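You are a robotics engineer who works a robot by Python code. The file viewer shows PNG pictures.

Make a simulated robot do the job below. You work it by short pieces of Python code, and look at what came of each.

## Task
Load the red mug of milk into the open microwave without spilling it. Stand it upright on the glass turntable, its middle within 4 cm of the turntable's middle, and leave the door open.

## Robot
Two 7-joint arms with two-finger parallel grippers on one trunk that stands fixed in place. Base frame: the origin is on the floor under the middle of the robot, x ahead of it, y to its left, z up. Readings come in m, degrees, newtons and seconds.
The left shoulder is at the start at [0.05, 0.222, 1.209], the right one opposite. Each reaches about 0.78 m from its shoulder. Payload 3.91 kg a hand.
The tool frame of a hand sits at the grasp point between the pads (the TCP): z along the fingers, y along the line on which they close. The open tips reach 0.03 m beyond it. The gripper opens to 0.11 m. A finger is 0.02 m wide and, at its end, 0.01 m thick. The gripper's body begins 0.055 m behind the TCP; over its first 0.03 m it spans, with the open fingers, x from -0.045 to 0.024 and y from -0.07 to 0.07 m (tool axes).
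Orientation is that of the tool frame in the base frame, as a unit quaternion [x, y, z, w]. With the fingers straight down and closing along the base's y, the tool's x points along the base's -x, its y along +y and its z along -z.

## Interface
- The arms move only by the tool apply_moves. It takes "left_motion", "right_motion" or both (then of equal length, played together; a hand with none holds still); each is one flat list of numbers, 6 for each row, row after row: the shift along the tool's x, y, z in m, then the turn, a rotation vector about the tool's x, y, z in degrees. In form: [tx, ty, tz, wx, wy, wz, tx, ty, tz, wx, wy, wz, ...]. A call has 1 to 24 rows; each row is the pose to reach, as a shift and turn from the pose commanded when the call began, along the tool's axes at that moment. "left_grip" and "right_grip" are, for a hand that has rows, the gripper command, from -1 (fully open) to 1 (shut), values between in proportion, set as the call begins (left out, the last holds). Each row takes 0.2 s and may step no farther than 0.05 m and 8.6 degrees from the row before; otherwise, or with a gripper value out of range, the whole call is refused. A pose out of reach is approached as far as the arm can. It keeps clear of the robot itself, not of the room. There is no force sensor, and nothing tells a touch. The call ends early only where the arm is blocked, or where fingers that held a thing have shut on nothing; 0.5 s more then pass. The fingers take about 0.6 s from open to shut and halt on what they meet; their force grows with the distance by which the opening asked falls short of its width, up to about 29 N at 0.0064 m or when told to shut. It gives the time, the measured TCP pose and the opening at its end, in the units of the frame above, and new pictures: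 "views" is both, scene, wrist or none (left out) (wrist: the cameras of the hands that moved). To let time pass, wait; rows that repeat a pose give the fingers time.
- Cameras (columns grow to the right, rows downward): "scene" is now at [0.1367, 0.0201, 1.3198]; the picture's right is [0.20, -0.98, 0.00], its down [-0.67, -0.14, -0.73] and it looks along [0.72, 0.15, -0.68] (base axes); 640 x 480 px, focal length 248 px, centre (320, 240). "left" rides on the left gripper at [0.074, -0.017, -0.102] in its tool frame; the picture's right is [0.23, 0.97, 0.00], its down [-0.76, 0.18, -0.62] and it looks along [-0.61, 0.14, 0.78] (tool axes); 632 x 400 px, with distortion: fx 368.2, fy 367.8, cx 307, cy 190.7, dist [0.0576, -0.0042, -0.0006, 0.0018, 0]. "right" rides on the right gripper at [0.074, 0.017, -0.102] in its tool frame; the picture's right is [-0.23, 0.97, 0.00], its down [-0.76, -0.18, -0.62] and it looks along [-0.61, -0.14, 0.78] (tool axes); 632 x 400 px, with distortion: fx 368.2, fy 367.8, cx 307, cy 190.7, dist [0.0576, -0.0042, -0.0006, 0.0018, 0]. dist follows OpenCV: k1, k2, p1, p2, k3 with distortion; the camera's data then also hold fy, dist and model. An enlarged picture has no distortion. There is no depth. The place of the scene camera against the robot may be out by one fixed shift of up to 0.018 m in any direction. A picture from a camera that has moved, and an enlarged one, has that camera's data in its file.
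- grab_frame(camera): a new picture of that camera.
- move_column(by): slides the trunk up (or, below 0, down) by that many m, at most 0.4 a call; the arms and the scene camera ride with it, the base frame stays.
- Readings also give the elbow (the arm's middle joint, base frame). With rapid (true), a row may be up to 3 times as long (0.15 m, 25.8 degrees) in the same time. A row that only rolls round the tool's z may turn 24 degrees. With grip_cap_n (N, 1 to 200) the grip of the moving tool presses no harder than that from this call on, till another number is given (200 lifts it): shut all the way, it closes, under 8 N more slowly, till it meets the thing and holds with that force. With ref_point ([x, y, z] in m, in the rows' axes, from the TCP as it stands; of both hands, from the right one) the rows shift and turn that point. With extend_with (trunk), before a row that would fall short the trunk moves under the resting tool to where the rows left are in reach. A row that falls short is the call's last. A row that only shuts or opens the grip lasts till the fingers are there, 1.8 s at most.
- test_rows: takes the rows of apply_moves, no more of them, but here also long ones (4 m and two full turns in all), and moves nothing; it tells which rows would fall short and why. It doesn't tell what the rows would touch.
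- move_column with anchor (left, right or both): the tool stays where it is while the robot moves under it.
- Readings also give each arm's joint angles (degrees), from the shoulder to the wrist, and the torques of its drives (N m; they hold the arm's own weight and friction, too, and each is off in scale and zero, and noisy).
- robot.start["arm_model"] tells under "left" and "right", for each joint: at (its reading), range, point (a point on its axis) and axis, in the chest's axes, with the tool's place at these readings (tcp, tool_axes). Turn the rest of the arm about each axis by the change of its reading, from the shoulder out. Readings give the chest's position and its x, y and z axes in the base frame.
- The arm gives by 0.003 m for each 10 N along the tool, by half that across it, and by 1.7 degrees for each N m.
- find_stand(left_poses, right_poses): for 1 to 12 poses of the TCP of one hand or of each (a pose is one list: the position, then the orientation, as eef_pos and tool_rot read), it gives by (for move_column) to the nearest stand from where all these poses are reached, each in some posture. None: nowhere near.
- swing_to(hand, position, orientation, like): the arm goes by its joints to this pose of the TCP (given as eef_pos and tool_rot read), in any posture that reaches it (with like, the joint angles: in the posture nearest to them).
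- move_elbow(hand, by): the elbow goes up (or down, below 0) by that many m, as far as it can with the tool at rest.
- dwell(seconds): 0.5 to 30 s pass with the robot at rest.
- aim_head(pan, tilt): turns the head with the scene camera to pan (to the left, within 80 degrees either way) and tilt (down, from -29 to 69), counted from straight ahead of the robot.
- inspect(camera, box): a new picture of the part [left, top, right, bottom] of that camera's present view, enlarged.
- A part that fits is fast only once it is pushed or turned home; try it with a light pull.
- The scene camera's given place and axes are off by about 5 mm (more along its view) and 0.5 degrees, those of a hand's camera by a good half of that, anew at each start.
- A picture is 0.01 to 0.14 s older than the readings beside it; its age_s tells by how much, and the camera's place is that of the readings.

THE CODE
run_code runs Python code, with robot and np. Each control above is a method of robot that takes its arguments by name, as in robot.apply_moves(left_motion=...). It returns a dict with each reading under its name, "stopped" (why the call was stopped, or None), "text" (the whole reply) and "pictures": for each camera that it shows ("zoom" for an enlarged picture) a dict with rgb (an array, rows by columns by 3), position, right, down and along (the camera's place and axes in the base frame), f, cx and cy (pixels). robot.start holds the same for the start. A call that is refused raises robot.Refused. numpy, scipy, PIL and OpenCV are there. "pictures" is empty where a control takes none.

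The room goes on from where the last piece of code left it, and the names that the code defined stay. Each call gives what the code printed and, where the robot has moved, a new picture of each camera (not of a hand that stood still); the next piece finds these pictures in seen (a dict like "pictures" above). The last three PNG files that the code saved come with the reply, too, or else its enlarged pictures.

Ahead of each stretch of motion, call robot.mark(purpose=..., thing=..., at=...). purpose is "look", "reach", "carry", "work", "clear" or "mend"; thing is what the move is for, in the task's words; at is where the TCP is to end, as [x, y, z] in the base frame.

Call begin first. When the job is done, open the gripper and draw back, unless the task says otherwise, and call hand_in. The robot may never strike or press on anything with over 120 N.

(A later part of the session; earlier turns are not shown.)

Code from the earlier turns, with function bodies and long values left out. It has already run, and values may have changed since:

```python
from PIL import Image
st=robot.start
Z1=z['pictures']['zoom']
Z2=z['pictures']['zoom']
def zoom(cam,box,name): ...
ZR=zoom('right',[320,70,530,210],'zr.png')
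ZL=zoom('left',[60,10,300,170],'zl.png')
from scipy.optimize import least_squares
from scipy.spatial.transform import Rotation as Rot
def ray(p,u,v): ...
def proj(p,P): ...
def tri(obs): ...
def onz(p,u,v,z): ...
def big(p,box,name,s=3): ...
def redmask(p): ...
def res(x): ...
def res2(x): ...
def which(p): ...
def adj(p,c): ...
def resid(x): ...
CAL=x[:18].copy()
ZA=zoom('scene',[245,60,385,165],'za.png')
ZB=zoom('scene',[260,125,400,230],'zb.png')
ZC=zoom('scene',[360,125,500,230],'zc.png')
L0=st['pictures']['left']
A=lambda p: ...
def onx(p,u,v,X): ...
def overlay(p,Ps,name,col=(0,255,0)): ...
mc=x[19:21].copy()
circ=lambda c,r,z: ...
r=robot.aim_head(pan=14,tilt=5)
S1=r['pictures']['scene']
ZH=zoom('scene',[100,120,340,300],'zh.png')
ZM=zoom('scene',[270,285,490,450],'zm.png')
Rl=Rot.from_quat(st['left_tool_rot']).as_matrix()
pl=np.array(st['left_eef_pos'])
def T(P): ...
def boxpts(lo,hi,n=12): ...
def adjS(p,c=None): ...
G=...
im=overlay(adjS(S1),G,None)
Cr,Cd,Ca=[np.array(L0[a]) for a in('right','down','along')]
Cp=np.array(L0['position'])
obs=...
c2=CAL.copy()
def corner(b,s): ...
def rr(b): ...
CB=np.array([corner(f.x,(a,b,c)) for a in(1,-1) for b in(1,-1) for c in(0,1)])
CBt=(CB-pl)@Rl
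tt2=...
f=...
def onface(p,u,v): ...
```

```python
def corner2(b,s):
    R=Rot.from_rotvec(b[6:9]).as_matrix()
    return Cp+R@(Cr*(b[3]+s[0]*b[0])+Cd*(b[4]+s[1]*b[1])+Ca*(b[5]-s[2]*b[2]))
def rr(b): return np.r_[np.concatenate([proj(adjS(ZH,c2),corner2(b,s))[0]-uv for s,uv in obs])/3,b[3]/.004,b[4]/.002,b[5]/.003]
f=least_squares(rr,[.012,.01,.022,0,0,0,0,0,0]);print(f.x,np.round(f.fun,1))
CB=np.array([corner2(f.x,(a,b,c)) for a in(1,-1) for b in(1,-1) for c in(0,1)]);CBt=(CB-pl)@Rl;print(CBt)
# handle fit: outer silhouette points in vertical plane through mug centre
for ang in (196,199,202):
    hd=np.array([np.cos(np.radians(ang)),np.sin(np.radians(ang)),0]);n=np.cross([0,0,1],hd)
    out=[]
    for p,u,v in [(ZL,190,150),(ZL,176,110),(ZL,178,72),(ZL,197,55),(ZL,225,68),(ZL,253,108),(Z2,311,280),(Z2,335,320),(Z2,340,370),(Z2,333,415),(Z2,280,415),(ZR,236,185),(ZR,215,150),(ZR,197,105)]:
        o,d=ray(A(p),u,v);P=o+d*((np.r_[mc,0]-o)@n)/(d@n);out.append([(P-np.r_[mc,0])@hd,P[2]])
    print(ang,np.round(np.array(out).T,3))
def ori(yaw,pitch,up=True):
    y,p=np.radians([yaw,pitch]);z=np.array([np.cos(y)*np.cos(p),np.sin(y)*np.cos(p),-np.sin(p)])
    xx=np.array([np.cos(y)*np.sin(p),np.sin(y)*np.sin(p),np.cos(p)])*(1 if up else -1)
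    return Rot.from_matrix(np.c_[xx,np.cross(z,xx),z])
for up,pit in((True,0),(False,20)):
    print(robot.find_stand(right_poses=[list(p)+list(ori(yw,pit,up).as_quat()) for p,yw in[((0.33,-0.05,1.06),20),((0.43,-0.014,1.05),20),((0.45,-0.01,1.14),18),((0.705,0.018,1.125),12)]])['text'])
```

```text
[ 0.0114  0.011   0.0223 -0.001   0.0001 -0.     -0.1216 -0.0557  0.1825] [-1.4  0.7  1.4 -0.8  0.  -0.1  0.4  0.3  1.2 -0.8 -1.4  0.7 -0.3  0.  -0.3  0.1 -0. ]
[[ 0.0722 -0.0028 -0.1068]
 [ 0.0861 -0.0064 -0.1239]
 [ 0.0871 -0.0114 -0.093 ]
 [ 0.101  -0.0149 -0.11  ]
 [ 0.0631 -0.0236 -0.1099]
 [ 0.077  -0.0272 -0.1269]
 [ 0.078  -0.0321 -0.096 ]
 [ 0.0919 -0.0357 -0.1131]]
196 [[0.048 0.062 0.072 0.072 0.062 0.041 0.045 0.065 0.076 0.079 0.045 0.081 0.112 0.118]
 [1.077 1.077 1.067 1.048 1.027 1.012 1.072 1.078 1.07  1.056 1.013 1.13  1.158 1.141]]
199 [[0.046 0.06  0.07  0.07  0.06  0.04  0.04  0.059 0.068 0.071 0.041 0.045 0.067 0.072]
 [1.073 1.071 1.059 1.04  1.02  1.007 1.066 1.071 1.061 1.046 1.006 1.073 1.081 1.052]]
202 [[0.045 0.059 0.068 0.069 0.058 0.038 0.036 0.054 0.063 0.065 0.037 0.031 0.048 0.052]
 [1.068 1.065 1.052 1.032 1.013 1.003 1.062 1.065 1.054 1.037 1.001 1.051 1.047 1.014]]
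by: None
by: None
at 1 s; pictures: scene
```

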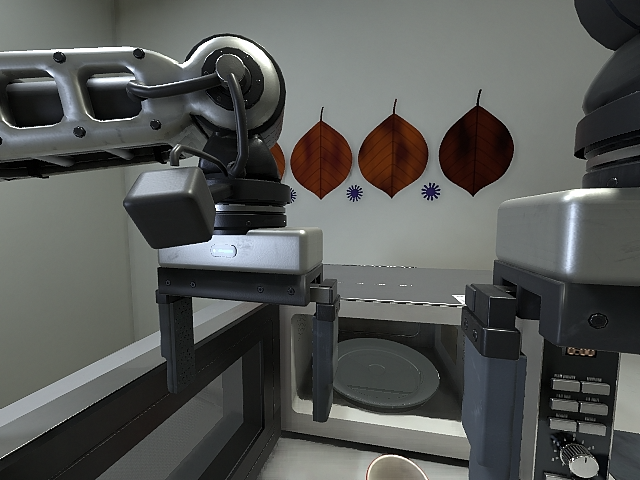

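```python
for up,pit in((True,0),(True,10),(False,20)):
  for p,yw in[((0.33,-0.05,1.06),19),((0.37,-0.035,1.06),19),((0.37,-0.035,1.13),19),((0.425,-0.015,1.05),19),((0.425,-0.015,1.13),19),((0.55,0.0,1.14),15),((0.705,0.018,1.125),12)]:
    print(up,pit,p,'R',robot.find_stand(right_poses=[list(p)+list(ori(yw,pit,up).as_quat())])['text'],'L',robot.find_stand(left_poses=[list(p)+list(ori(yw,pit,up).as_quat())])['text'])
```

```text
True 0 (0.33, -0.05, 1.06) R by: -0.4 L by: -0.2
True 0 (0.37, -0.035, 1.06) R by: 0.0 L by: 0.0
True 0 (0.37, -0.035, 1.13) R by: -0.2 L by: 0.0
True 0 (0.425, -0.015, 1.05) R by: 0.0 L by: 0.0
True 0 (0.425, -0.015, 1.13) R by: 0.0 L by: 0.0
True 0 (0.55, 0.0, 1.14) R by: 0.0 L by: 0.0
True 0 (0.705, 0.018, 1.125) R by: -0.1 L by: -0.1
True 10 (0.33, -0.05, 1.06) R by: -0.3 L by: -0.2
True 10 (0.37, -0.035, 1.06) R by: 0.0 L by: 0.0
True 10 (0.37, -0.035, 1.13) R by: -0.2 L by: 0.0
True 10 (0.425, -0.015, 1.05) R by: 0.0 L by: 0.0
True 10 (0.425, -0.015, 1.13) R by: 0.0 L by: 0.0
True 10 (0.55, 0.0, 1.14) R by: 0.0 L by: 0.0
True 10 (0.705, 0.018, 1.125) R by: 0.0 L by: 0.0
False 20 (0.33, -0.05, 1.06) R by: -0.3 L by: -0.1
False 20 (0.37, -0.035, 1.06) R by: -0.2 L by: None
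False 20 (0.37, -0.035, 1.13) R by: -0.2 L by: -0.1
False 20 (0.425, -0.015, 1.05) R by: 0.0 L by: 0.0
False 20 (0.425, -0.015, 1.13) R by: 0.0 L by: 0.0
False 20 (0.55, 0.0, 1.14) R by: 0.0 L by: 0.0
False 20 (0.705, 0.018, 1.125) R by: 0.0 L by: 0.0
at 1 s; pictures: scene
```

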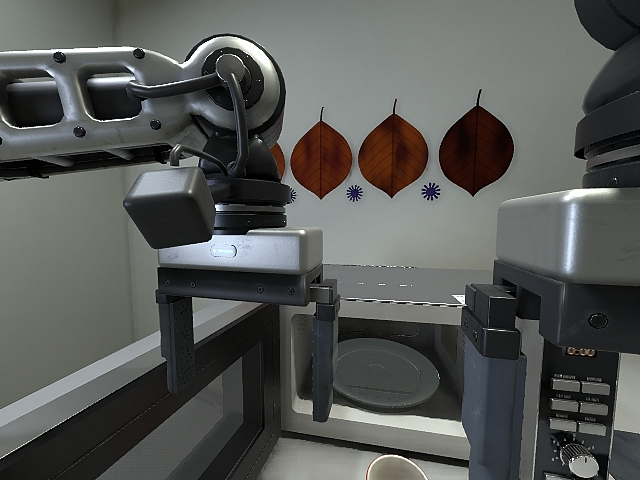

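```python
AM=st['arm_model']
def fk(q,hand='right',chest=(0.0004,0,1.2097)):
    m=AM[hand];R=np.eye(3);t=np.zeros(3);ps=[]
    for i in range(7):
        p=np.array(m['point'][i]);a=np.array(m['axis'][i]);a=a/np.linalg.norm(a)
        ps.append(R@p+t)
        Ri=Rot.from_rotvec(a*np.radians(q[i]-m['at'][i])).as_matrix()
        t=R@(p-Ri@p)+t;R=R@Ri
    return R@np.array(m['tcp'])+t+chest,R@np.array(m['tool_axes']).T,np.array(ps)+chest
def ik(p,R,q0,hand='right',chest=(0.0004,0,1.2097),w=1e-5):
    rg=np.array(AM[hand]['range'])
    def r(q):
        P,RR,_=fk(q,hand,chest)
        return np.r_[P-p,0.2*Rot.from_matrix(RR@R.T).as_rotvec(),w*(q-q0)]
    f=least_squares(r,np.clip(q0,rg[:,0]+.1,rg[:,1]-.1),bounds=(rg[:,0],rg[:,1]),max_nfev=60)
    return f.x,np.linalg.norm(f.fun[:6])
rng=np.random.default_rng(0);rg=np.array(AM['right']['range'])
np.set_printoptions(precision=3)
for p,yw in[((0.425,-0.015,1.05),19),((0.705,0.018,1.125),15)]:
    print(p);sol=[]
    for k in range(30):
        q,e=ik(np.array(p),ori(yw,0).as_matrix(),rng.uniform(rg[:,0],rg[:,1]))
        if e<1e-3: sol.append(q)
    for q in sorted(sol,key=lambda q:q[0]): print(np.round(q),fk(q)[2][3])
```

```text
(0.425, -0.015, 1.05)
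[-20. -23. -23. 128.   5. -29. 147.] [-0.024 -0.099  0.949]
[-20. -23. -23. 128.   5. -29. 147.] [-0.024 -0.099  0.949]
[-15. -12. -27. 128. -11. -29. 172.] [-0.005 -0.149  0.926]
[-13.  -9. -29. 128. 164.  30.  -0.] [ 0.003 -0.166  0.921]
[  -8.   -2.  -33.  128.  -25.  -34. -165.] [ 0.024 -0.202  0.913]
[   4.   14.  -45.  128.  -38.  -45. -137.] [ 0.086 -0.279  0.919]
[   7.   16.  -47.  128.  -39.  -47. -133.] [ 0.097 -0.29   0.923]
[  7.  17. -48. 128. 141.  47.  48.] [ 0.101 -0.293  0.925]
[   8.   17.  -49.  128.  -40.  -48. -131.] [ 0.105 -0.297  0.926]
[  39.   32.  -79.  128.  -40.  -69. -102.] [ 0.22  -0.361  1.008]
[  71.   30. -110.  128.  148.   86.  101.] [ 0.302 -0.352  1.116]
(0.705, 0.018, 1.125)
[ 46. -18. -12.  65. 164.  24.  11.] [ 0.266 -0.125  1.028]
[  48.  -11.  -24.   65.  -20.  -27. -151.] [ 0.28  -0.158  1.03 ]
[ 51.  -6. -31.  65. 159.  28.  39.] [ 0.289 -0.178  1.037]
[  61.    5.  -56.   65.  -21.  -34. -112.] [ 0.317 -0.23   1.077]
[ 66.   7. -65.  65. 160.  36.  77.] [ 0.326 -0.241  1.096]
[ 75.  10. -82.  65. 163.  39.  92.] [ 0.338 -0.254  1.137]
[ 77.  10. -86.  65. 164.  40.  95.] [ 0.34  -0.255  1.147]
[ 78.  10. -87.  65. 164.  40.  96.] [ 0.34  -0.255  1.149]
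[ 78.  10. -87.  65. 164.  40.  96.] [ 0.341 -0.255  1.149]
[  87.    9. -102.   65.  -12.  -42.  -71.] [ 0.346 -0.252  1.189]
[  91.    8. -111.   65.  -10.  -43.  -63.] [ 0.348 -0.246  1.21 ]
[ 102.    1. -132.   65.   -3.  -45.  -44.] [ 0.344 -0.214  1.26 ]
at 1 s; pictures: none, as the robot has not moved
```

```python
q0=np.array(st['right_joint angles'])
HAND=np.vstack([boxpts([-.045,-.07,-.1],[.024,.07,-.055],5),boxpts([-.01,.055,-.055],[.01,.07,.03],5),boxpts([-.01,-.07,-.055],[.01,-.055,.03],5),boxpts([.06,0,-.128],[.101,.036,-.093],3)])
LH=T(HAND*[1,-1,1])
def dirv(y): return np.array([np.cos(np.radians(y)),np.sin(np.radians(y)),0])
for yw,back,zz,like in[(36,0.085,1.14,[50,30,-80,125,-35,-60,-100]),(36,0.11,1.12,[40,30,-70,125,-35,-60,-100]),(36,0.11,1.12,[70,35,-100,125,-25,-70,-80])]:
    p=np.r_[mc,zz]-back*dirv(yw);R=ori(yw,0)
    q1,e=ik(p,R.as_matrix(),np.array(like,float));print(p,np.round(q1),e,robot.find_stand(right_poses=[list(p)+list(R.as_quat())])['text'])
    for s in np.linspace(0,1,11):
        P,RR,ps=fk(q0+s*(q1-q0));Hh=HAND@RR.T+P
        dl=np.linalg.norm(Hh[:,None]-LH[None],axis=2).min()
        dm=np.hypot(np.maximum(np.hypot(*(Hh[:,:2]-mc).T)-.04,0),np.maximum(Hh[:,2]-1.085,0)).min()
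        print('  ',P,'z',RR[:,2],'elb',ps[3],'wr',ps[5],'minz %.3f maxy %.3f dl %.3f dm %.3f'%(Hh[:,2].min(),Hh[:,1].max(),dl,dm))
```

```text
[ 0.379 -0.058  1.14 ] [ 59.  55. -82. 144. -24. -49. -93.] 0.021120908350217387 by: -0.2
   [ 0.266 -0.086  1.318] z [-0. -0. -1.] elb [ 0.268 -0.342  1.375] wr [ 0.266 -0.086  1.508] minz 1.288 maxy -0.016 dl 0.067 dm 0.242
   [ 0.264 -0.048  1.286] z [-0.154  0.242 -0.958] elb [ 0.28  -0.355  1.345] wr [ 0.294 -0.094  1.468] minz 1.238 maxy 0.027 dl 0.044 dm 0.223
   [ 0.26  -0.013  1.266] z [-0.284  0.47  -0.836] elb [ 0.288 -0.368  1.315] wr [ 0.314 -0.103  1.425] minz 1.206 maxy 0.063 dl 0.027 dm 0.202
   [0.26  0.016 1.257] z [-0.362  0.67  -0.649] elb [ 0.292 -0.381  1.284] wr [ 0.328 -0.111  1.381] minz 1.190 maxy 0.089 dl 0.013 dm 0.187
   [0.266 0.038 1.256] z [-0.365  0.829 -0.423] elb [ 0.291 -0.393  1.254] wr [ 0.335 -0.119  1.336] minz 1.188 maxy 0.102 dl 0.007 dm 0.169
   [0.281 0.05  1.256] z [-0.283  0.939 -0.194] elb [ 0.286 -0.404  1.224] wr [ 0.335 -0.128  1.292] minz 1.186 maxy 0.103 dl 0.008 dm 0.159
   [0.304 0.052 1.252] z [-0.122  0.992  0.004] elb [ 0.277 -0.416  1.197] wr [ 0.328 -0.137  1.251] minz 1.172 maxy 0.089 dl 0.009 dm 0.146
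   [0.333 0.042 1.239] z [0.099 0.985 0.14 ] elb [ 0.264 -0.427  1.172] wr [ 0.314 -0.145  1.212] minz 1.153 maxy 0.083 dl 0.047 dm 0.122
   [0.362 0.021 1.215] z [0.35  0.917 0.193] elb [ 0.249 -0.437  1.15 ] wr [ 0.296 -0.153  1.178] minz 1.132 maxy 0.077 dl 0.059 dm 0.092
   [ 0.385 -0.011  1.179] z [0.593 0.79  0.155] elb [ 0.231 -0.447  1.132] wr [ 0.273 -0.162  1.149] minz 1.110 maxy 0.055 dl 0.090 dm 0.067
   [ 0.396 -0.053  1.133] z [0.789 0.613 0.037] elb [ 0.21  -0.456  1.117] wr [ 0.246 -0.17   1.126] minz 1.084 maxy 0.021 dl 0.140 dm 0.046
[ 0.359 -0.072  1.12 ] [ 46.  60. -79. 144. -39. -43. -88.] 0.03080652655648613 by: -0.3
   [ 0.266 -0.086  1.318] z [-0. -0. -1.] elb [ 0.268 -0.342  1.375] wr [ 0.266 -0.086  1.508] minz 1.288 maxy -0.016 dl 0.067 dm 0.242
   [ 0.271 -0.051  1.282] z [-0.146  0.242 -0.959] elb [ 0.282 -0.357  1.34 ] wr [ 0.299 -0.097  1.464] minz 1.235 maxy 0.024 dl 0.041 dm 0.218
   [ 0.273 -0.019  1.257] z [-0.264  0.47  -0.842] elb [ 0.29  -0.372  1.304] wr [ 0.324 -0.108  1.417] minz 1.197 maxy 0.057 dl 0.020 dm 0.189
   [0.277 0.008 1.241] z [-0.329  0.67  -0.665] elb [ 0.293 -0.386  1.268] wr [ 0.339 -0.119  1.367] minz 1.174 maxy 0.080 dl 0.007 dm 0.172
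   [0.284 0.028 1.231] z [-0.325  0.83  -0.453] elb [ 0.289 -0.4    1.233] wr [ 0.346 -0.13   1.317] minz 1.164 maxy 0.092 dl 0.005 dm 0.147
   [0.298 0.038 1.224] z [-0.244  0.941 -0.235] elb [ 0.279 -0.413  1.2  ] wr [ 0.344 -0.141  1.268] minz 1.158 maxy 0.090 dl 0.006 dm 0.131
   [0.317 0.038 1.214] z [-0.092  0.995 -0.042] elb [ 0.265 -0.426  1.17 ] wr [ 0.334 -0.151  1.222] minz 1.138 maxy 0.075 dl 0.028 dm 0.113
   [0.339 0.027 1.199] z [0.115 0.989 0.097] elb [ 0.246 -0.438  1.145] wr [ 0.317 -0.16   1.181] minz 1.117 maxy 0.068 dl 0.065 dm 0.089
   [0.36  0.005 1.176] z [0.35  0.922 0.166] elb [ 0.224 -0.449  1.124] wr [ 0.293 -0.17   1.145] minz 1.096 maxy 0.060 dl 0.099 dm 0.064
   [ 0.375 -0.027  1.145] z [0.582 0.798 0.155] elb [ 0.2   -0.46   1.108] wr [ 0.265 -0.179  1.115] minz 1.075 maxy 0.040 dl 0.124 dm 0.060
   [ 0.38  -0.068  1.106] z [0.778 0.624 0.071] elb [ 0.174 -0.47   1.098] wr [ 0.232 -0.187  1.093] minz 1.054 maxy 0.005 dl 0.164 dm 0.041
[ 0.359 -0.072  1.12 ] [ 54.  60. -87. 144. -41. -45. -83.] 0.030806705148465372 by: -0.3
   [ 0.266 -0.086  1.318] z [-0. -0. -1.] elb [ 0.268 -0.342  1.375] wr [ 0.266 -0.086  1.508] minz 1.288 maxy -0.016 dl 0.067 dm 0.242
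   [ 0.273 -0.051  1.281] z [-0.135  0.238 -0.962] elb [ 0.28  -0.358  1.343] wr [ 0.298 -0.096  1.464] minz 1.235 maxy 0.024 dl 0.040 dm 0.218
   [ 0.276 -0.019  1.255] z [-0.243  0.463 -0.853] elb [ 0.288 -0.372  1.31 ] wr [ 0.322 -0.107  1.417] minz 1.196 maxy 0.057 dl 0.016 dm 0.186
   [0.281 0.008 1.237] z [-0.3    0.662 -0.687] elb [ 0.29  -0.387  1.276] wr [ 0.338 -0.117  1.368] minz 1.172 maxy 0.081 dl 0.005 dm 0.171
   [0.289 0.029 1.226] z [-0.294  0.823 -0.486] elb [ 0.287 -0.401  1.244] wr [ 0.345 -0.128  1.318] minz 1.159 maxy 0.093 dl 0.002 dm 0.145
   [0.302 0.04  1.217] z [-0.216  0.936 -0.278] elb [ 0.279 -0.414  1.214] wr [ 0.343 -0.138  1.269] minz 1.154 maxy 0.092 dl 0.010 dm 0.126
   [0.32  0.04  1.206] z [-0.071  0.993 -0.089] elb [ 0.266 -0.427  1.186] wr [ 0.334 -0.149  1.223] minz 1.134 maxy 0.078 dl 0.037 dm 0.107
   [0.341 0.029 1.192] z [0.127 0.99  0.053] elb [ 0.25  -0.439  1.162] wr [ 0.316 -0.159  1.182] minz 1.114 maxy 0.069 dl 0.072 dm 0.084
   [0.36  0.007 1.17 ] z [0.355 0.926 0.131] elb [ 0.23  -0.45   1.142] wr [ 0.293 -0.169  1.145] minz 1.093 maxy 0.062 dl 0.106 dm 0.060
   [ 0.375 -0.026  1.141] z [0.582 0.801 0.136] elb [ 0.208 -0.461  1.126] wr [ 0.265 -0.178  1.115] minz 1.074 maxy 0.040 dl 0.128 dm 0.056
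   [ 0.38  -0.068  1.106] z [0.778 0.624 0.071] elb [ 0.185 -0.471  1.114] wr [ 0.232 -0.187  1.093] minz 1.054 maxy 0.005 dl 0.164 dm 0.041
at 1 s; pictures: scene
```

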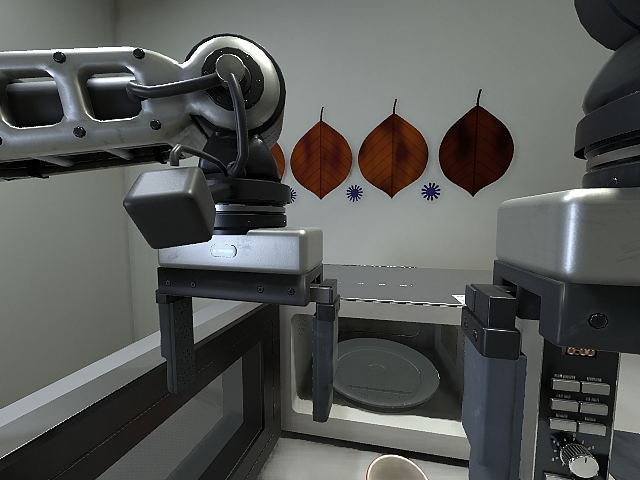

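```python
from scipy.spatial.transform import Slerp
cur_p=np.array(st['right_eef_pos']);cur_R=Rot.from_quat(st['right_tool_rot'])
def rows(poses,p0=None,R0_=None):
    p0=cur_p if p0 is None else p0;R0_=cur_R if R0_ is None else R0_
    out=[]
    for p,R in poses: out+=list(R0_.inv().apply(np.array(p)-p0))+list(np.degrees((R0_.inv()*R).as_rotvec()))
    return [float(v) for v in out]
def seg(p0,Ra,p1,Rb,ss):
    sl=Slerp([0,1],Rot.concatenate([Ra,Rb]));return [(np.array(p0)+s*(np.array(p1)-p0),sl(s)) for s in ss]
def sim(poses,q):
    for p,R in poses:
        q,e=ik(np.array(p),R.as_matrix(),q);P,RR,ps=fk(q);Hh=HAND@RR.T+P
        dl=np.linalg.norm(Hh[:,None]-LH[None],axis=2).min()
        dm=np.hypot(np.maximum(np.hypot(*(Hh[:,:2]-mc).T)-.04,0),np.maximum(Hh[:,2]-1.085,0)).min()
        print(P,np.round(q),'e %.3f'%e,'elb',ps[3],'wr',ps[5],'dl %.3f dm %.3f'%(dl,dm))
    return q
for yw in (19,28,35):
    pre=np.r_[mc,1.14]-0.045*dirv(yw)
    P1=seg(cur_p,cur_R,pre,ori(yw,0),np.linspace(0,1,13)[1:])
    P2=[(np.r_[mc,1.055]-0.04*dirv(yw),ori(yw,0)),(np.r_[mc,1.055]-0.022*dirv(yw),ori(yw,0)),(np.r_[mc,1.145]-0.0*dirv(yw),ori(yw,0)),((0.58,0,1.145),ori(14,0)),((0.705,0.018,1.125),ori(12,0))]
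    if yw==28: sim(P1+P2,q0)
    r=robot.test_rows(right_motion=rows(P1+P2));print(yw,r['text'])
```

```text
19 right hand would fall short: row 8, 9, 10, 11, 12, 13, 14, 15, 16, 17 (row 8: joint 4 at its end (1 is at the shoulder); short by 0.008 m and 6.0 degrees; another posture of the arm reaches the last pose; with extend_with the robot looks for a place from which the rows are in reach)
[ 0.278 -0.081  1.303] [122.  33. -68. 107. -47. 106. -80.] e 0.000 elb [ 0.267 -0.367  1.355] wr [ 0.283 -0.112  1.49 ] dl 0.062 dm 0.226
[ 0.29  -0.076  1.288] [118.  38. -68. 111. -49.  96. -74.] e 0.000 elb [ 0.263 -0.392  1.333] wr [ 0.295 -0.138  1.467] dl 0.053 dm 0.211
[ 0.302 -0.071  1.273] [115.  44. -69. 116. -51.  86. -68.] e 0.000 elb [ 0.254 -0.415  1.311] wr [ 0.301 -0.162  1.44 ] dl 0.050 dm 0.196
[ 0.313 -0.067  1.258] [110.  50. -69. 121. -55.  75. -61.] e 0.000 elb [ 0.241 -0.437  1.289] wr [ 0.303 -0.182  1.409] dl 0.055 dm 0.181
[ 0.325 -0.062  1.243] [106.  55. -71. 126. -60.  63. -53.] e 0.000 elb [ 0.226 -0.456  1.269] wr [ 0.3   -0.197  1.374] dl 0.070 dm 0.160
[ 0.337 -0.057  1.229] [103.  60. -73. 132. -69.  51. -42.] e 0.000 elb [ 0.211 -0.47   1.252] wr [ 0.293 -0.207  1.338] dl 0.088 dm 0.139
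[ 0.349 -0.052  1.214] [ 98.  63. -76. 137. -84.  39. -25.] e 0.000 elb [ 0.201 -0.478  1.237] wr [ 0.284 -0.209  1.3  ] dl 0.107 dm 0.120
[ 0.361 -0.048  1.199] [  88.   63.  -74.  142. -111.   35.    1.] e 0.000 elb [ 0.202 -0.479  1.211] wr [ 0.274 -0.204  1.263] dl 0.117 dm 0.102
[ 0.375 -0.043  1.185] [  72.   59.  -66.  144. -137.   38.   24.] e 0.003 elb [ 0.212 -0.469  1.165] wr [ 0.267 -0.192  1.228] dl 0.118 dm 0.084
[ 0.392 -0.037  1.169] [  55.   52.  -58.  144. -159.   46.   37.] e 0.009 elb [ 0.219 -0.445  1.106] wr [ 0.264 -0.174  1.194] dl 0.122 dm 0.066
[ 0.402 -0.032  1.154] [  13.   10.  -26.  144. -164.   62.   -2.] e 0.006 elb [ 0.134 -0.265  0.927] wr [ 0.251 -0.147  1.163] dl 0.119 dm 0.055
[ 0.409 -0.033  1.137] [  -8.  -23.  -18.  142. -164.   57.  -33.] e 0.011 elb [ 0.033 -0.1    0.938] wr [ 0.245 -0.128  1.132] dl 0.124 dm 0.046
[ 0.413 -0.027  1.055] [ -17.  -16.  -19.  133. -158.   38.  -38.] e 0.000 elb [-0.015 -0.136  0.932] wr [ 0.245 -0.116  1.055] dl 0.168 dm 0.016
[ 0.429 -0.018  1.055] [ -14.  -17.  -18.  130. -159.   38.  -38.] e 0.000 elb [ 0.001 -0.127  0.931] wr [ 0.261 -0.107  1.055] dl 0.163 dm 0.016
[ 0.45  -0.013  1.141] [   1.  -23.  -17.  133. -164.   55.  -31.] e 0.016 elb [ 0.076 -0.101  0.938] wr [ 0.288 -0.112  1.134] dl 0.119 dm 0.017
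[ 0.585 -0.012  1.137] [  21.  -23.   -7.  103. -164.   36.  -31.] e 0.043 elb [ 0.168 -0.104  0.963] wr [ 0.412 -0.088  1.117] dl 0.180 dm 0.000
[0.711 0.01  1.119] [  45.  -23.    1.   62. -164.   17.  -32.] e 0.032 elb [ 0.258 -0.106  1.03 ] wr [ 0.532 -0.052  1.104] dl 0.273 dm 0.116
28 right hand would fall short: row 9, 10, 11, 12, 13, 14, 15, 16, 17 (row 9: joint 4 at its end (1 is at the shoulder); short by 0.004 m and 3.0 degrees; another posture of the arm reaches the last pose; with extend_with the robot looks for a place from which the rows are in reach)
35 every row is in reach
at 1 s; pictures: scene
```

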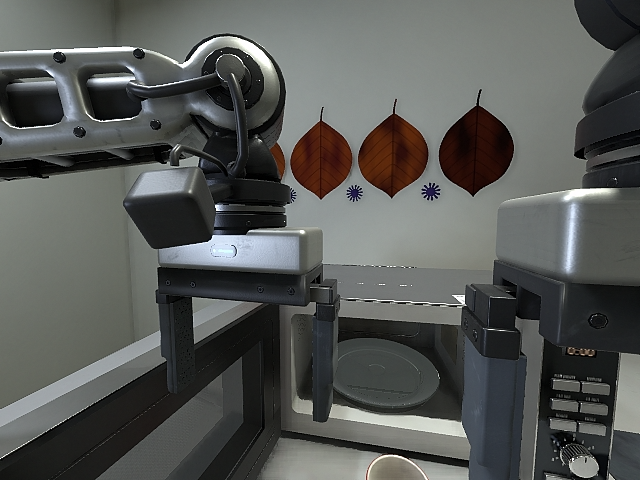

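```python
YW=33
pre=np.r_[mc,1.135]-0.04*dirv(YW)
q1,e=ik(pre,ori(YW,0).as_matrix(),np.array([50,40,-80,140,-25,-55,-100.]));print(np.round(q1),e)
def path1(q1,n,lag=0.25,dip=12):
    out=[];qs=[]
    for s in np.linspace(0,1,n+1)[1:]:
        w=np.ones(7)*s; b=4*s*(1-s)
        w[0]=s+lag*b*0.9; w[5]=s-lag*b*0.3
        q=q0+w*(q1-q0); q[3]-=dip*b; q[1]+=4*b
        P,RR,_=fk(q);out.append((P,Rot.from_matrix(RR)));qs.append(q)
    return out,qs
P1,qs=path1(q1,16)
sim(P1,q0)
P2=[(np.r_[mc,1.055]-0.04*dirv(YW),ori(YW,0)),(np.r_[mc,1.055]-0.022*dirv(YW),ori(YW,0)),(np.r_[mc,1.145]-0.0*dirv(YW),ori(YW,0)),((0.58,0,1.145),ori(14,0)),((0.71,0.018,1.122),ori(12,0))]
print(robot.test_rows(right_motion=rows(P1+P2))['text'])
for a in (-100,100):
    print(a,robot.test_rows(right_motion=rows(P1+[(pre,ori(YW,0)*Rot.from_euler('z',a/2,degrees=True)),(pre,ori(YW,0)*Rot.from_euler('z',a,degrees=True))]))['text'])
```

```text
[  56.   45.  -76.  141.  -17.  -58. -103.] 8.272592073962763e-07
[ 0.28  -0.069  1.291] [118.  29. -68. 103. -44. 107. -87.] e 0.000 elb [ 0.285 -0.352  1.341] wr [ 0.314 -0.098  1.476] dl 0.052 dm 0.220
[ 0.291 -0.051  1.268] [110.  31. -68. 103. -42.  99. -88.] e 0.000 elb [ 0.296 -0.36   1.307] wr [ 0.352 -0.109  1.439] dl 0.032 dm 0.200
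[ 0.301 -0.033  1.249] [103.  33. -68. 103. -41.  90. -89.] e 0.000 elb [ 0.303 -0.368  1.273] wr [ 0.381 -0.119  1.398] dl 0.019 dm 0.176
[ 0.31  -0.015  1.233] [ 96.  34. -68. 104. -39.  82. -90.] e 0.000 elb [ 0.305 -0.375  1.242] wr [ 0.401 -0.128  1.356] dl 0.007 dm 0.157
[0.321 0.002 1.22 ] [ 89.  36. -68. 105. -38.  73. -90.] e 0.000 elb [ 0.303 -0.381  1.212] wr [ 0.413 -0.135  1.315] dl 0.018 dm 0.128
[0.333 0.016 1.209] [ 83.  37. -68. 106. -37.  63. -91.] e 0.000 elb [ 0.299 -0.386  1.185] wr [ 0.418 -0.14   1.277] dl 0.039 dm 0.104
[0.347 0.028 1.2  ] [ 77.  38. -67. 108. -37.  53. -91.] e 0.000 elb [ 0.292 -0.39   1.161] wr [ 0.417 -0.143  1.242] dl 0.059 dm 0.084
[0.361 0.038 1.191] [ 71.  39. -67. 110. -36.  43. -91.] e 0.000 elb [ 0.284 -0.395  1.14 ] wr [ 0.41  -0.145  1.211] dl 0.081 dm 0.069
[0.376 0.043 1.183] [ 67.  40. -67. 113. -37.  32. -90.] e 0.000 elb [ 0.275 -0.399  1.123] wr [ 0.399 -0.145  1.184] dl 0.101 dm 0.057
[0.39  0.045 1.176] [ 64.  41. -68. 116. -37.  20. -88.] e 0.000 elb [ 0.266 -0.403  1.111] wr [ 0.385 -0.145  1.163] dl 0.106 dm 0.045
[0.403 0.043 1.168] [ 62.  42. -71. 119. -37.   8. -87.] e 0.000 elb [ 0.26  -0.408  1.108] wr [ 0.367 -0.143  1.147] dl 0.108 dm 0.034
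[0.414 0.036 1.161] [ 64.  44. -76. 122. -35.  -6. -87.] e 0.000 elb [ 0.257 -0.414  1.112] wr [ 0.348 -0.14   1.136] dl 0.112 dm 0.025
[0.421 0.026 1.153] [ 65.  45. -80. 126. -30. -20. -89.] e 0.000 elb [ 0.256 -0.417  1.117] wr [ 0.327 -0.138  1.129] dl 0.116 dm 0.019
[0.424 0.011 1.146] [ 65.  45. -83. 131. -26. -33. -92.] e 0.000 elb [ 0.254 -0.419  1.117] wr [ 0.304 -0.135  1.127] dl 0.120 dm 0.018
[ 0.422 -0.007  1.14 ] [ 64.  45. -83. 135. -22. -46. -95.] e 0.000 elb [ 0.252 -0.42   1.115] wr [ 0.28  -0.133  1.129] dl 0.122 dm 0.034
[ 0.414 -0.03   1.135] [ 64.  46. -84. 141. -18. -60. -97.] e 0.000 elb [ 0.251 -0.421  1.113] wr [ 0.255 -0.133  1.135] dl 0.125 dm 0.043
every row is in reach
-100 every row is in reach
100 right hand would fall short: row 17, 18 (row 17: joint 3, 5 at its end (1 is at the shoulder); short by 0.001 m and 26.0 degrees; another posture of the arm reaches the last pose; with extend_with the robot looks for a place from which the rows are in reach)
at 1 s; pictures: scene
```

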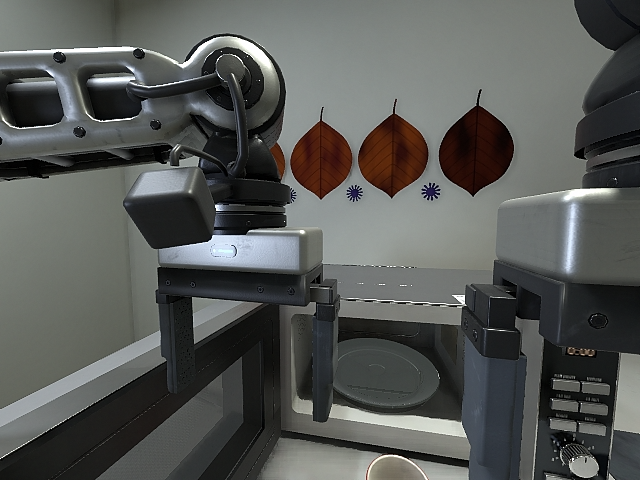

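```python
def path2(n,tw,bx=0.05,by=-0.0,bz=0.0,ss=None):
    out=[]
    for s in (np.linspace(0,1,n+1)[1:] if ss is None else ss):
        b=4*s*(1-s)
        w=np.ones(7)*s; w[0]=s+tw*b
        q=q0+w*(q1-q0); q[3]-=8*b
        _,RR,_=fk(q)
        out.append((cur_p+s*(pre-cur_p)+b*np.array([bx,by,bz]),Rot.from_matrix(RR)))
    return out
probe=[(pre,ori(YW,0)*Rot.from_euler('z',a,degrees=True)) for a in (50,100,150)]
import time
for tw in (-0.3,-0.2,-0.1,0,0.1,0.2,0.3):
    P1=path2(20,tw,bx=0.03);t0=time.time()
    print(tw,robot.test_rows(right_motion=rows(P1+probe))['text'][:170],time.time()-t0)
_=sim(path2(20,0,bx=0.03),q0)
```

```text
-0.3 right hand would fall short: row 21, 22, 23 (row 21: joint 3, 5 at its end (1 is at the shoulder); short by 0.002 m and 25.0 degrees; another posture of the arm reaches t 2.3290481567382812
-0.2 right hand would fall short: row 21, 22, 23 (row 21: joint 3, 5 at its end (1 is at the shoulder); short by 0.001 m and 26.0 degrees; another posture of the arm reaches t 2.0844473838806152
-0.1 right hand would fall short: row 21, 22, 23 (row 21: joint 3, 5 at its end (1 is at the shoulder); short by 0.001 m and 26.0 degrees; another posture of the arm reaches t 1.9664480686187744
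0 right hand would fall short: row 21, 22, 23 (row 21: joint 3, 5 at its end (1 is at the shoulder); short by 0.001 m and 26.0 degrees; another posture of the arm reaches t 2.0194196701049805
0.1 right hand would fall short: row 21, 22, 23 (row 21: joint 3, 5 at its end (1 is at the shoulder); short by 0.001 m and 26.0 degrees; another posture of the arm reaches t 1.9190962314605713
0.2 right hand would fall short: row 21, 22, 23 (row 21: joint 3, 5 at its end (1 is at the shoulder); short by 0.001 m and 25.0 degrees; another posture of the arm reaches t 1.826643466949463
0.3 right hand would fall short: row 21, 22, 23 (row 21: joint 3, 5 at its end (1 is at the shoulder); short by 0.002 m and 25.0 degrees; another posture of the arm reaches t 1.9013593196868896
[ 0.279 -0.083  1.308] [120.  31. -66. 104. -45. 109. -89.] e 0.000 elb [ 0.275 -0.359  1.35 ] wr [ 0.297 -0.111  1.495] dl 0.065 dm 0.235
[ 0.292 -0.08   1.299] [115.  34. -65. 104. -44. 104. -92.] e 0.000 elb [ 0.28  -0.375  1.324] wr [ 0.326 -0.135  1.478] dl 0.056 dm 0.227
[ 0.304 -0.077  1.29 ] [109.  38. -64. 104. -43.  98. -95.] e 0.000 elb [ 0.281 -0.39   1.298] wr [ 0.351 -0.158  1.455] dl 0.051 dm 0.208
[ 0.315 -0.074  1.281] [103.  41. -63. 104. -41.  92. -97.] e 0.000 elb [ 0.279 -0.403  1.272] wr [ 0.373 -0.179  1.428] dl 0.050 dm 0.191
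[ 0.326 -0.071  1.272] [  97.   44.  -62.  105.  -39.   86. -100.] e 0.000 elb [ 0.275 -0.415  1.247] wr [ 0.391 -0.198  1.398] dl 0.050 dm 0.175
[ 0.336 -0.069  1.263] [  91.   46.  -60.  106.  -37.   80. -102.] e 0.000 elb [ 0.268 -0.425  1.223] wr [ 0.404 -0.213  1.365] dl 0.053 dm 0.160
[ 0.345 -0.066  1.253] [  85.   49.  -59.  107.  -35.   73. -104.] e 0.000 elb [ 0.26  -0.434  1.201] wr [ 0.412 -0.226  1.331] dl 0.060 dm 0.148
[ 0.354 -0.063  1.244] [  79.   51.  -58.  108.  -32.   66. -107.] e 0.000 elb [ 0.25  -0.442  1.181] wr [ 0.415 -0.235  1.297] dl 0.072 dm 0.137
[ 0.363 -0.06   1.235] [  73.   53.  -57.  110.  -29.   58. -109.] e 0.000 elb [ 0.239 -0.448  1.162] wr [ 0.413 -0.241  1.264] dl 0.084 dm 0.127
[ 0.37  -0.057  1.226] [  67.   54.  -56.  113.  -26.   51. -111.] e 0.000 elb [ 0.228 -0.453  1.145] wr [ 0.406 -0.244  1.233] dl 0.095 dm 0.114
[ 0.377 -0.055  1.217] [  60.   55.  -55.  116.  -23.   43. -113.] e 0.000 elb [ 0.216 -0.456  1.128] wr [ 0.396 -0.243  1.205] dl 0.108 dm 0.102
[ 0.384 -0.052  1.208] [  54.   55.  -53.  119.  -21.   34. -115.] e 0.000 elb [ 0.205 -0.458  1.113] wr [ 0.382 -0.24   1.18 ] dl 0.111 dm 0.092
[ 0.39  -0.049  1.199] [  48.   55.  -51.  122.  -19.   26. -117.] e 0.000 elb [ 0.195 -0.457  1.097] wr [ 0.366 -0.233  1.159] dl 0.108 dm 0.081
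[ 0.395 -0.046  1.19 ] [  43.   54.  -49.  125.  -18.   16. -118.] e 0.000 elb [ 0.186 -0.455  1.081] wr [ 0.348 -0.224  1.143] dl 0.107 dm 0.074
[ 0.4   -0.043  1.181] [  38.   53.  -48.  128.  -17.    6. -118.] e 0.000 elb [ 0.179 -0.451  1.067] wr [ 0.33  -0.213  1.131] dl 0.109 dm 0.068
[ 0.404 -0.041  1.171] [  35.   51.  -49.  132.  -17.   -5. -118.] e 0.000 elb [ 0.175 -0.445  1.056] wr [ 0.312 -0.2    1.124] dl 0.111 dm 0.062
[ 0.407 -0.038  1.162] [  34.   49.  -51.  135.  -16.  -16. -118.] e 0.000 elb [ 0.177 -0.438  1.047] wr [ 0.294 -0.185  1.121] dl 0.116 dm 0.057
[ 0.41  -0.035  1.153] [  34.   47.  -53.  137.  -15.  -29. -119.] e 0.000 elb [ 0.182 -0.427  1.038] wr [ 0.279 -0.169  1.122] dl 0.124 dm 0.055
[ 0.413 -0.032  1.144] [  35.   43.  -55.  139.  -13.  -41. -121.] e 0.000 elb [ 0.192 -0.412  1.029] wr [ 0.265 -0.151  1.127] dl 0.129 dm 0.053
[ 0.414 -0.03   1.135] [  36.   38.  -56.  141.  -11.  -54. -122.] e 0.000 elb [ 0.204 -0.392  1.019] wr [ 0.255 -0.133  1.135] dl 0.125 dm 0.043
at 1 s; pictures: scene
```

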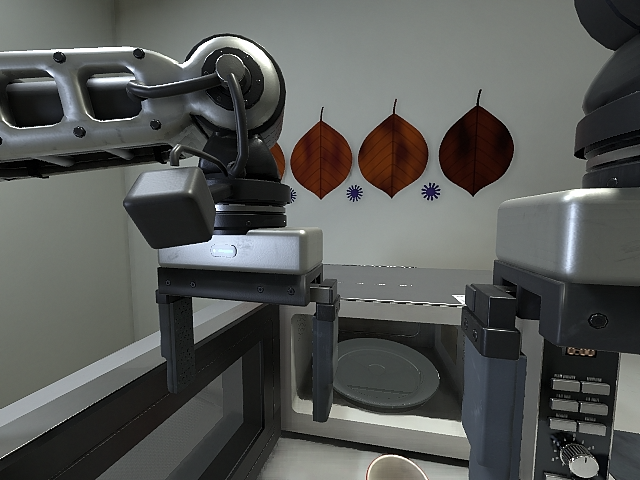

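```python
sol=[]
for k in range(50):
    q,e=ik(pre,ori(YW,0).as_matrix(),rng.uniform(rg[:,0],rg[:,1]))
    if e<1e-3: sol.append(q)
for q in sorted(sol,key=lambda q:(q[5]>0,q[0])): print(np.round(q),fk(q)[2][3])
P1=path2(12,0,bx=0.03)
for aa in ([10,20,30,40,50,60],[-30,-60,-90,-120,-150,-180,-210,-240,-270,-300]):
    m=rows(P1+[(pre,ori(YW,0)*Rot.from_euler('z',a,degrees=True)) for a in aa])
    r=robot.test_rows(right_motion=m);print(r)
```

```text
[ -5. -23. -16. 141.  19. -61. 146.] [ 0.047 -0.101  0.937]
[ -5. -23. -16. 141.  19. -61. 146.] [ 0.047 -0.101  0.937]
[ -5. -23. -16. 141.  19. -61. 146.] [ 0.047 -0.101  0.937]
[ -5. -23. -16. 141.  19. -61. 146.] [ 0.047 -0.101  0.937]
[ -5. -23. -16. 141.  19. -61. 146.] [ 0.047 -0.101  0.937]
[ -2. -13. -19. 141.  16. -58. 158.] [ 0.062 -0.147  0.921]
[  0.  -9. -21. 141.  14. -56. 164.] [ 0.07  -0.171  0.917]
[  3.  -2. -23. 141.  12. -55. 172.] [ 0.083 -0.203  0.914]
[  3.  -2. -23. 141.  12. -55. 172.] [ 0.083 -0.203  0.914]
[  12.   15.  -32.  141.    4.  -52. -163.] [ 0.126 -0.288  0.929]
[  23.   28.  -43.  141.   -4.  -52. -142.] [ 0.167 -0.351  0.967]
[  33.   36.  -53.  141.  -10.  -54. -126.] [ 0.196 -0.385  1.007]
[  38.   39.  -58.  141.  -12.  -55. -121.] [ 0.207 -0.395  1.024]
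[  46.   42.  -66.  141.  -14.  -56. -112.] [ 0.223 -0.408  1.052]
[  57.   45.  -77.  141.  -17.  -59. -102.] [ 0.242 -0.418  1.092]
[  57.   45.  -78.  141.  -17.  -59. -102.] [ 0.242 -0.418  1.093]
[ 68.  46. -88. 141. -19. -61. -94.] [ 0.256 -0.422  1.126]
[ 70.  46. -90. 141. -19. -61. -92.] [ 0.258 -0.422  1.133]
[ 70.  46. -90. 141. -19. -62. -92.] [ 0.259 -0.422  1.135]
[  85.   44. -105.  141.  -21.  -65.  -80.] [ 0.275 -0.417  1.184]
[  86.   44. -106.  141.  -21.  -66.  -79.] [ 0.277 -0.416  1.19 ]
[  88.   44. -108.  141.  -21.  -66.  -78.] [ 0.278 -0.414  1.197]
[  89.   44. -109.  141.  -21.  -66.  -77.] [ 0.279 -0.414  1.198]
[  97.   41. -117.  141.  -22.  -69.  -70.] [ 0.286 -0.404  1.231]
[ 121.   24. -141.  141.  -20.  -79.  -44.] [ 0.295 -0.333  1.34 ]
[ 127.   16. -147.  141.  -19.  -82.  -35.] [ 0.29  -0.296  1.371]
[ 127.   16. -147.  141.  -19.  -82.  -35.] [ 0.29  -0.296  1.371]
[  -3.  -16.  -18.  141. -163.   59.  -26.] [ 0.057 -0.133  0.925]
[  -1.  -13.  -19.  141. -164.   58.  -22.] [ 0.062 -0.149  0.921]
[  -1.  -13.  -19.  141. -164.   58.  -22.] [ 0.062 -0.149  0.921]
[  -1.  -13.  -19.  141. -164.   58.  -22.] [ 0.062 -0.149  0.921]
[  -1.  -13.  -19.  141. -164.   58.  -22.] [ 0.062 -0.149  0.921]
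[  -1.  -13.  -19.  141. -164.   58.  -22.] [ 0.062 -0.149  0.921]
[  -1.  -13.  -19.  141. -164.   58.  -22.] [ 0.062 -0.149  0.921]
[ 53.  44. -73. 141. 164.  58.  74.] [ 0.235 -0.415  1.077]
[ 53.  44. -73. 141. 164.  58.  74.] [ 0.235 -0.415  1.077]
[ 53.  44. -73. 141. 164.  58.  74.] [ 0.235 -0.415  1.077]
{'stopped': None, 'text': 'right hand would fall short: row 16, 17, 18 (row 16: the arm would meet the other arm; short by 0.0 m and 138.0 degrees; another posture of the arm reaches the last pose; with extend_with the robot looks for a place from which the rows are in reach)', 'right hand would fall short': 'row 16, 17, 18 (row 16: the arm would meet the other arm; short by 0.0 m and 138.0 degrees; another posture of the arm reaches the last pose; with extend_with the robot looks for a place from which the rows are in reach)', 'pictures': {}}
{'stopped': None, 'text': 'right hand would fall short: row 17, 18, 19, 20, 21, 22 (row 17: joint 3, 7 at its end (1 is at the shoulder); short by 0.0 m and 13.0 degrees; another posture of the arm reaches the last pose; with extend_with the robot looks for a place from which the rows are in reach)', 'right hand would fall short': 'row 17, 18, 19, 20, 21, 22 (row 17: joint 3, 7 at its end (1 is at the shoulder); short by 0.0 m and 13.0 degrees; another posture of the arm reaches the last pose; with extend_with the robot looks for a place from which the rows are in reach)', 'pictures': {}}
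at 1 s; pictures: scene
```

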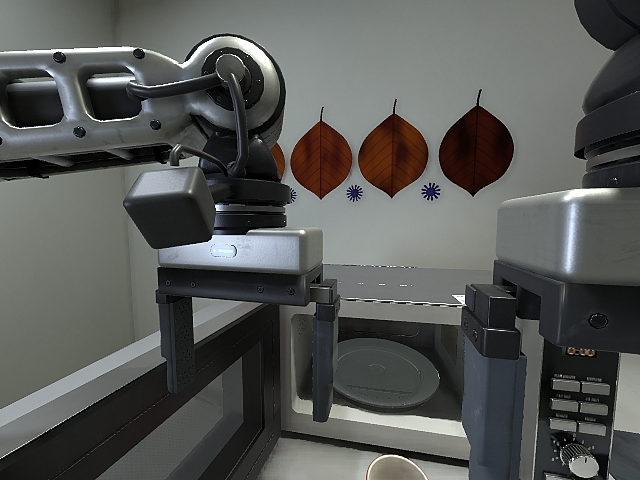

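```python
def steps(poses,p0=None,R0_=None):
    p=cur_p if p0 is None else p0;R=cur_R if R0_ is None else R0_;o=[]
    for P,Q in poses: o.append((np.linalg.norm(np.array(P)-p),np.degrees((R.inv()*Q).magnitude())));p,R=np.array(P),Q
    return np.array(o)
v=np.ones(24);v[:2]=[.45,.8];v[-3:]=[.85,.6,.3];ss=np.cumsum(v)/v.sum()
P1=path2(24,0,bx=0.03,ss=ss);sp=steps(P1);print(sp.max(0))
t=robot.test_rows(right_motion=rows(P1))['text'];print(t)
print(robot.test_rows(right_motion=rows(P1[1::2]+P2))['text'])
def go(poses,**k):
    global cur_p,cur_R
    r=robot.apply_moves(right_motion=rows(poses),**k)
    if r['stopped'] is None: cur_p,cur_R=np.array(poses[-1][0]),poses[-1][1]
    print('stopped',r['stopped']);print(r['text']);return r
if sp[:,1].max()<8.55 and 'every row' in t:
    robot.mark(purpose='look',thing='red mug',at=cur_p.tolist())
    S2=robot.aim_head(pan=6,tilt=36)['pictures']['scene']
    robot.mark(purpose='reach',thing='red mug',at=(np.r_[mc,1.055]-0.022*dirv(YW)).tolist())
    r=go(P1,right_grip=-1)
```

```text
[0.014 9.022]
every row is in reach
every row is in reach
at 1 s; pictures: scene
```

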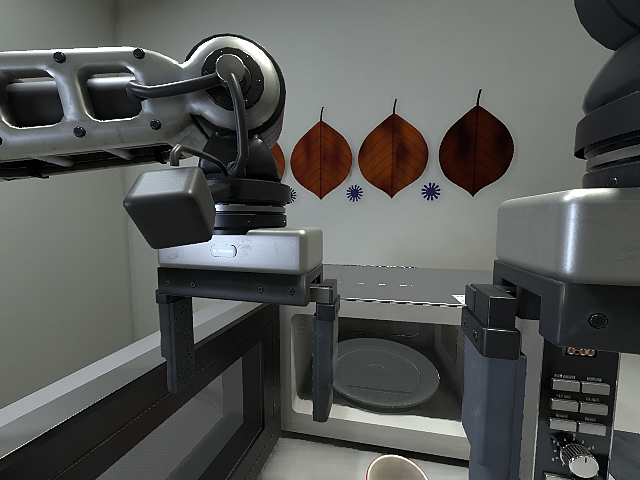

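```python
fine=np.linspace(0,1,201)[1:];ca=np.r_[0,np.cumsum(steps(path2(0,0,bx=0.03,ss=fine))[:,1])];print(ca[-1])
ss2=np.interp(ss*ca[-1],ca,np.r_[0,fine])
P1=path2(24,0,bx=0.03,ss=ss2);P1[-1]=(pre,ori(YW,0));sp=steps(P1);print(sp.max(0))
rv=np.array(rows(P1)).reshape(-1,6)[:,3:];print(np.linalg.norm(np.diff(np.vstack([[0,0,0],rv]),axis=0),axis=1).max())
t=robot.test_rows(right_motion=rows(P1))['text'];print(t)
if sp[:,1].max()<8.55 and 'every row' in t:
    robot.mark(purpose='look',thing='red mug',at=cur_p.tolist())
    S2=robot.aim_head(pan=6,tilt=36)['pictures']['scene']
    robot.mark(purpose='reach',thing='red mug',at=(np.r_[mc,1.055]-0.022*dirv(YW)).tolist())
    r=go(P1,right_grip=-1)
```

```text
178.7963098735502
[0.013 8.126]
9.75258468678687
every row is in reach
stopped None
clock: 7.9
left_eef_pos: [0.3208, 0.1209, 1.3027]
left_tool_rot: [0.0, 1.0, 0.0, 0.0]
left_opening: 0.1102
left_joint angles: [-31.2, 146.7, 74.2, 100.8, -39.5, 99.9, -115.1]
left_joint torques: [7.96, 1.34, 4.58, -3.88, 0.01, -0.02, 0.04]
left_elbow: [0.1882, 0.3716, 1.4273]
right_eef_pos: [0.4144, -0.031, 1.1348]
right_tool_rot: [0.678, 0.203, 0.678, -0.2]
right_opening: 0.11
right_joint angles: [29.3, 33.9, -49.4, 140.7, -8.0, -53.2, -131.5]
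right_joint torques: [7.69, 0.81, 3.68, 3.43, -0.66, 0.64, 0.0]
right_elbow: [0.1856, -0.375, 0.9925]
right joints allow a turn about the tool's z of: [110.0, -130.0]
trunk travel left (down, up): [-0.451, 0.032]
chest position: [0.0004, 0.0001, 1.2096]
chest axes: [[1.0, 0.0, -0.0001], [0.0, 1.0, -0.0002], [0.0001, 0.0002, 1.0]]
head pan, tilt: [5.9, 35.9]
at 8 s; pictures: scene, right
```

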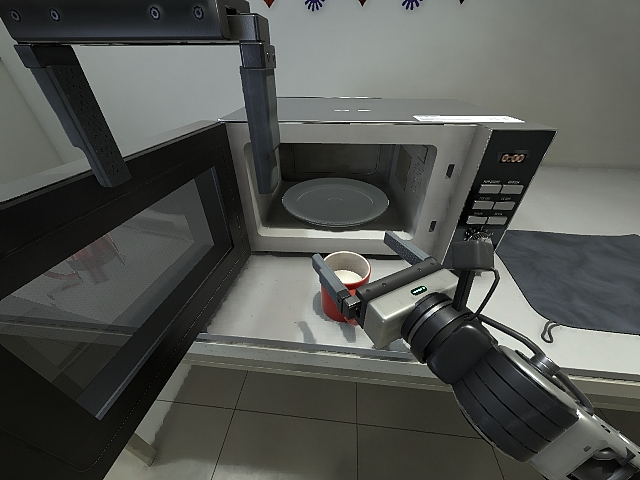

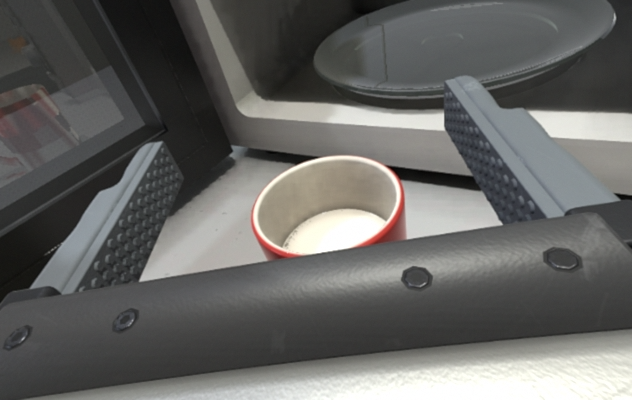

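```python
R1=seen['right'];S3=seen['scene'];rd1=r
ZT=zoom('right',[295,0,625,160],'zt.png')
ZU=zoom('right',[205,95,465,270],'zu.png')
ZV=zoom('scene',[230,115,470,295],'zv.png')
```

```text
zt.png {'position': [0.3379, -0.0993, 1.2062], 'right': [0.5302, -0.8175, -0.2249], 'down': [-0.6188, -0.1918, -0.7617], 'along': [0.5796, 0.543, -0.6076], 'f': 734.0, 'cx': 23.8, 'cy': 414.4, 'age_s': 0.021} (396, 632, 3)
zu.png {'position': [0.3379, -0.0993, 1.2062], 'right': [0.5302, -0.8175, -0.2249], 'down': [-0.6188, -0.1918, -0.7617], 'along': [0.5796, 0.543, -0.6076], 'f': 835.1, 'cx': 254.3, 'cy': 216.1, 'age_s': 0.021} (396, 632, 3)
zv.png {'position': [0.1444, 0.0109, 1.3319], 'right': [0.103, -0.9947, 0.0002], 'down': [-0.5837, -0.0606, -0.8097], 'along': [0.8054, 0.0833, -0.5868], 'f': 661.0, 'cx': 240.0, 'cy': 333.3, 'age_s': 0.033} (480, 640, 3)
at 8 s; pictures: zt.png, zu.png, zv.png
```

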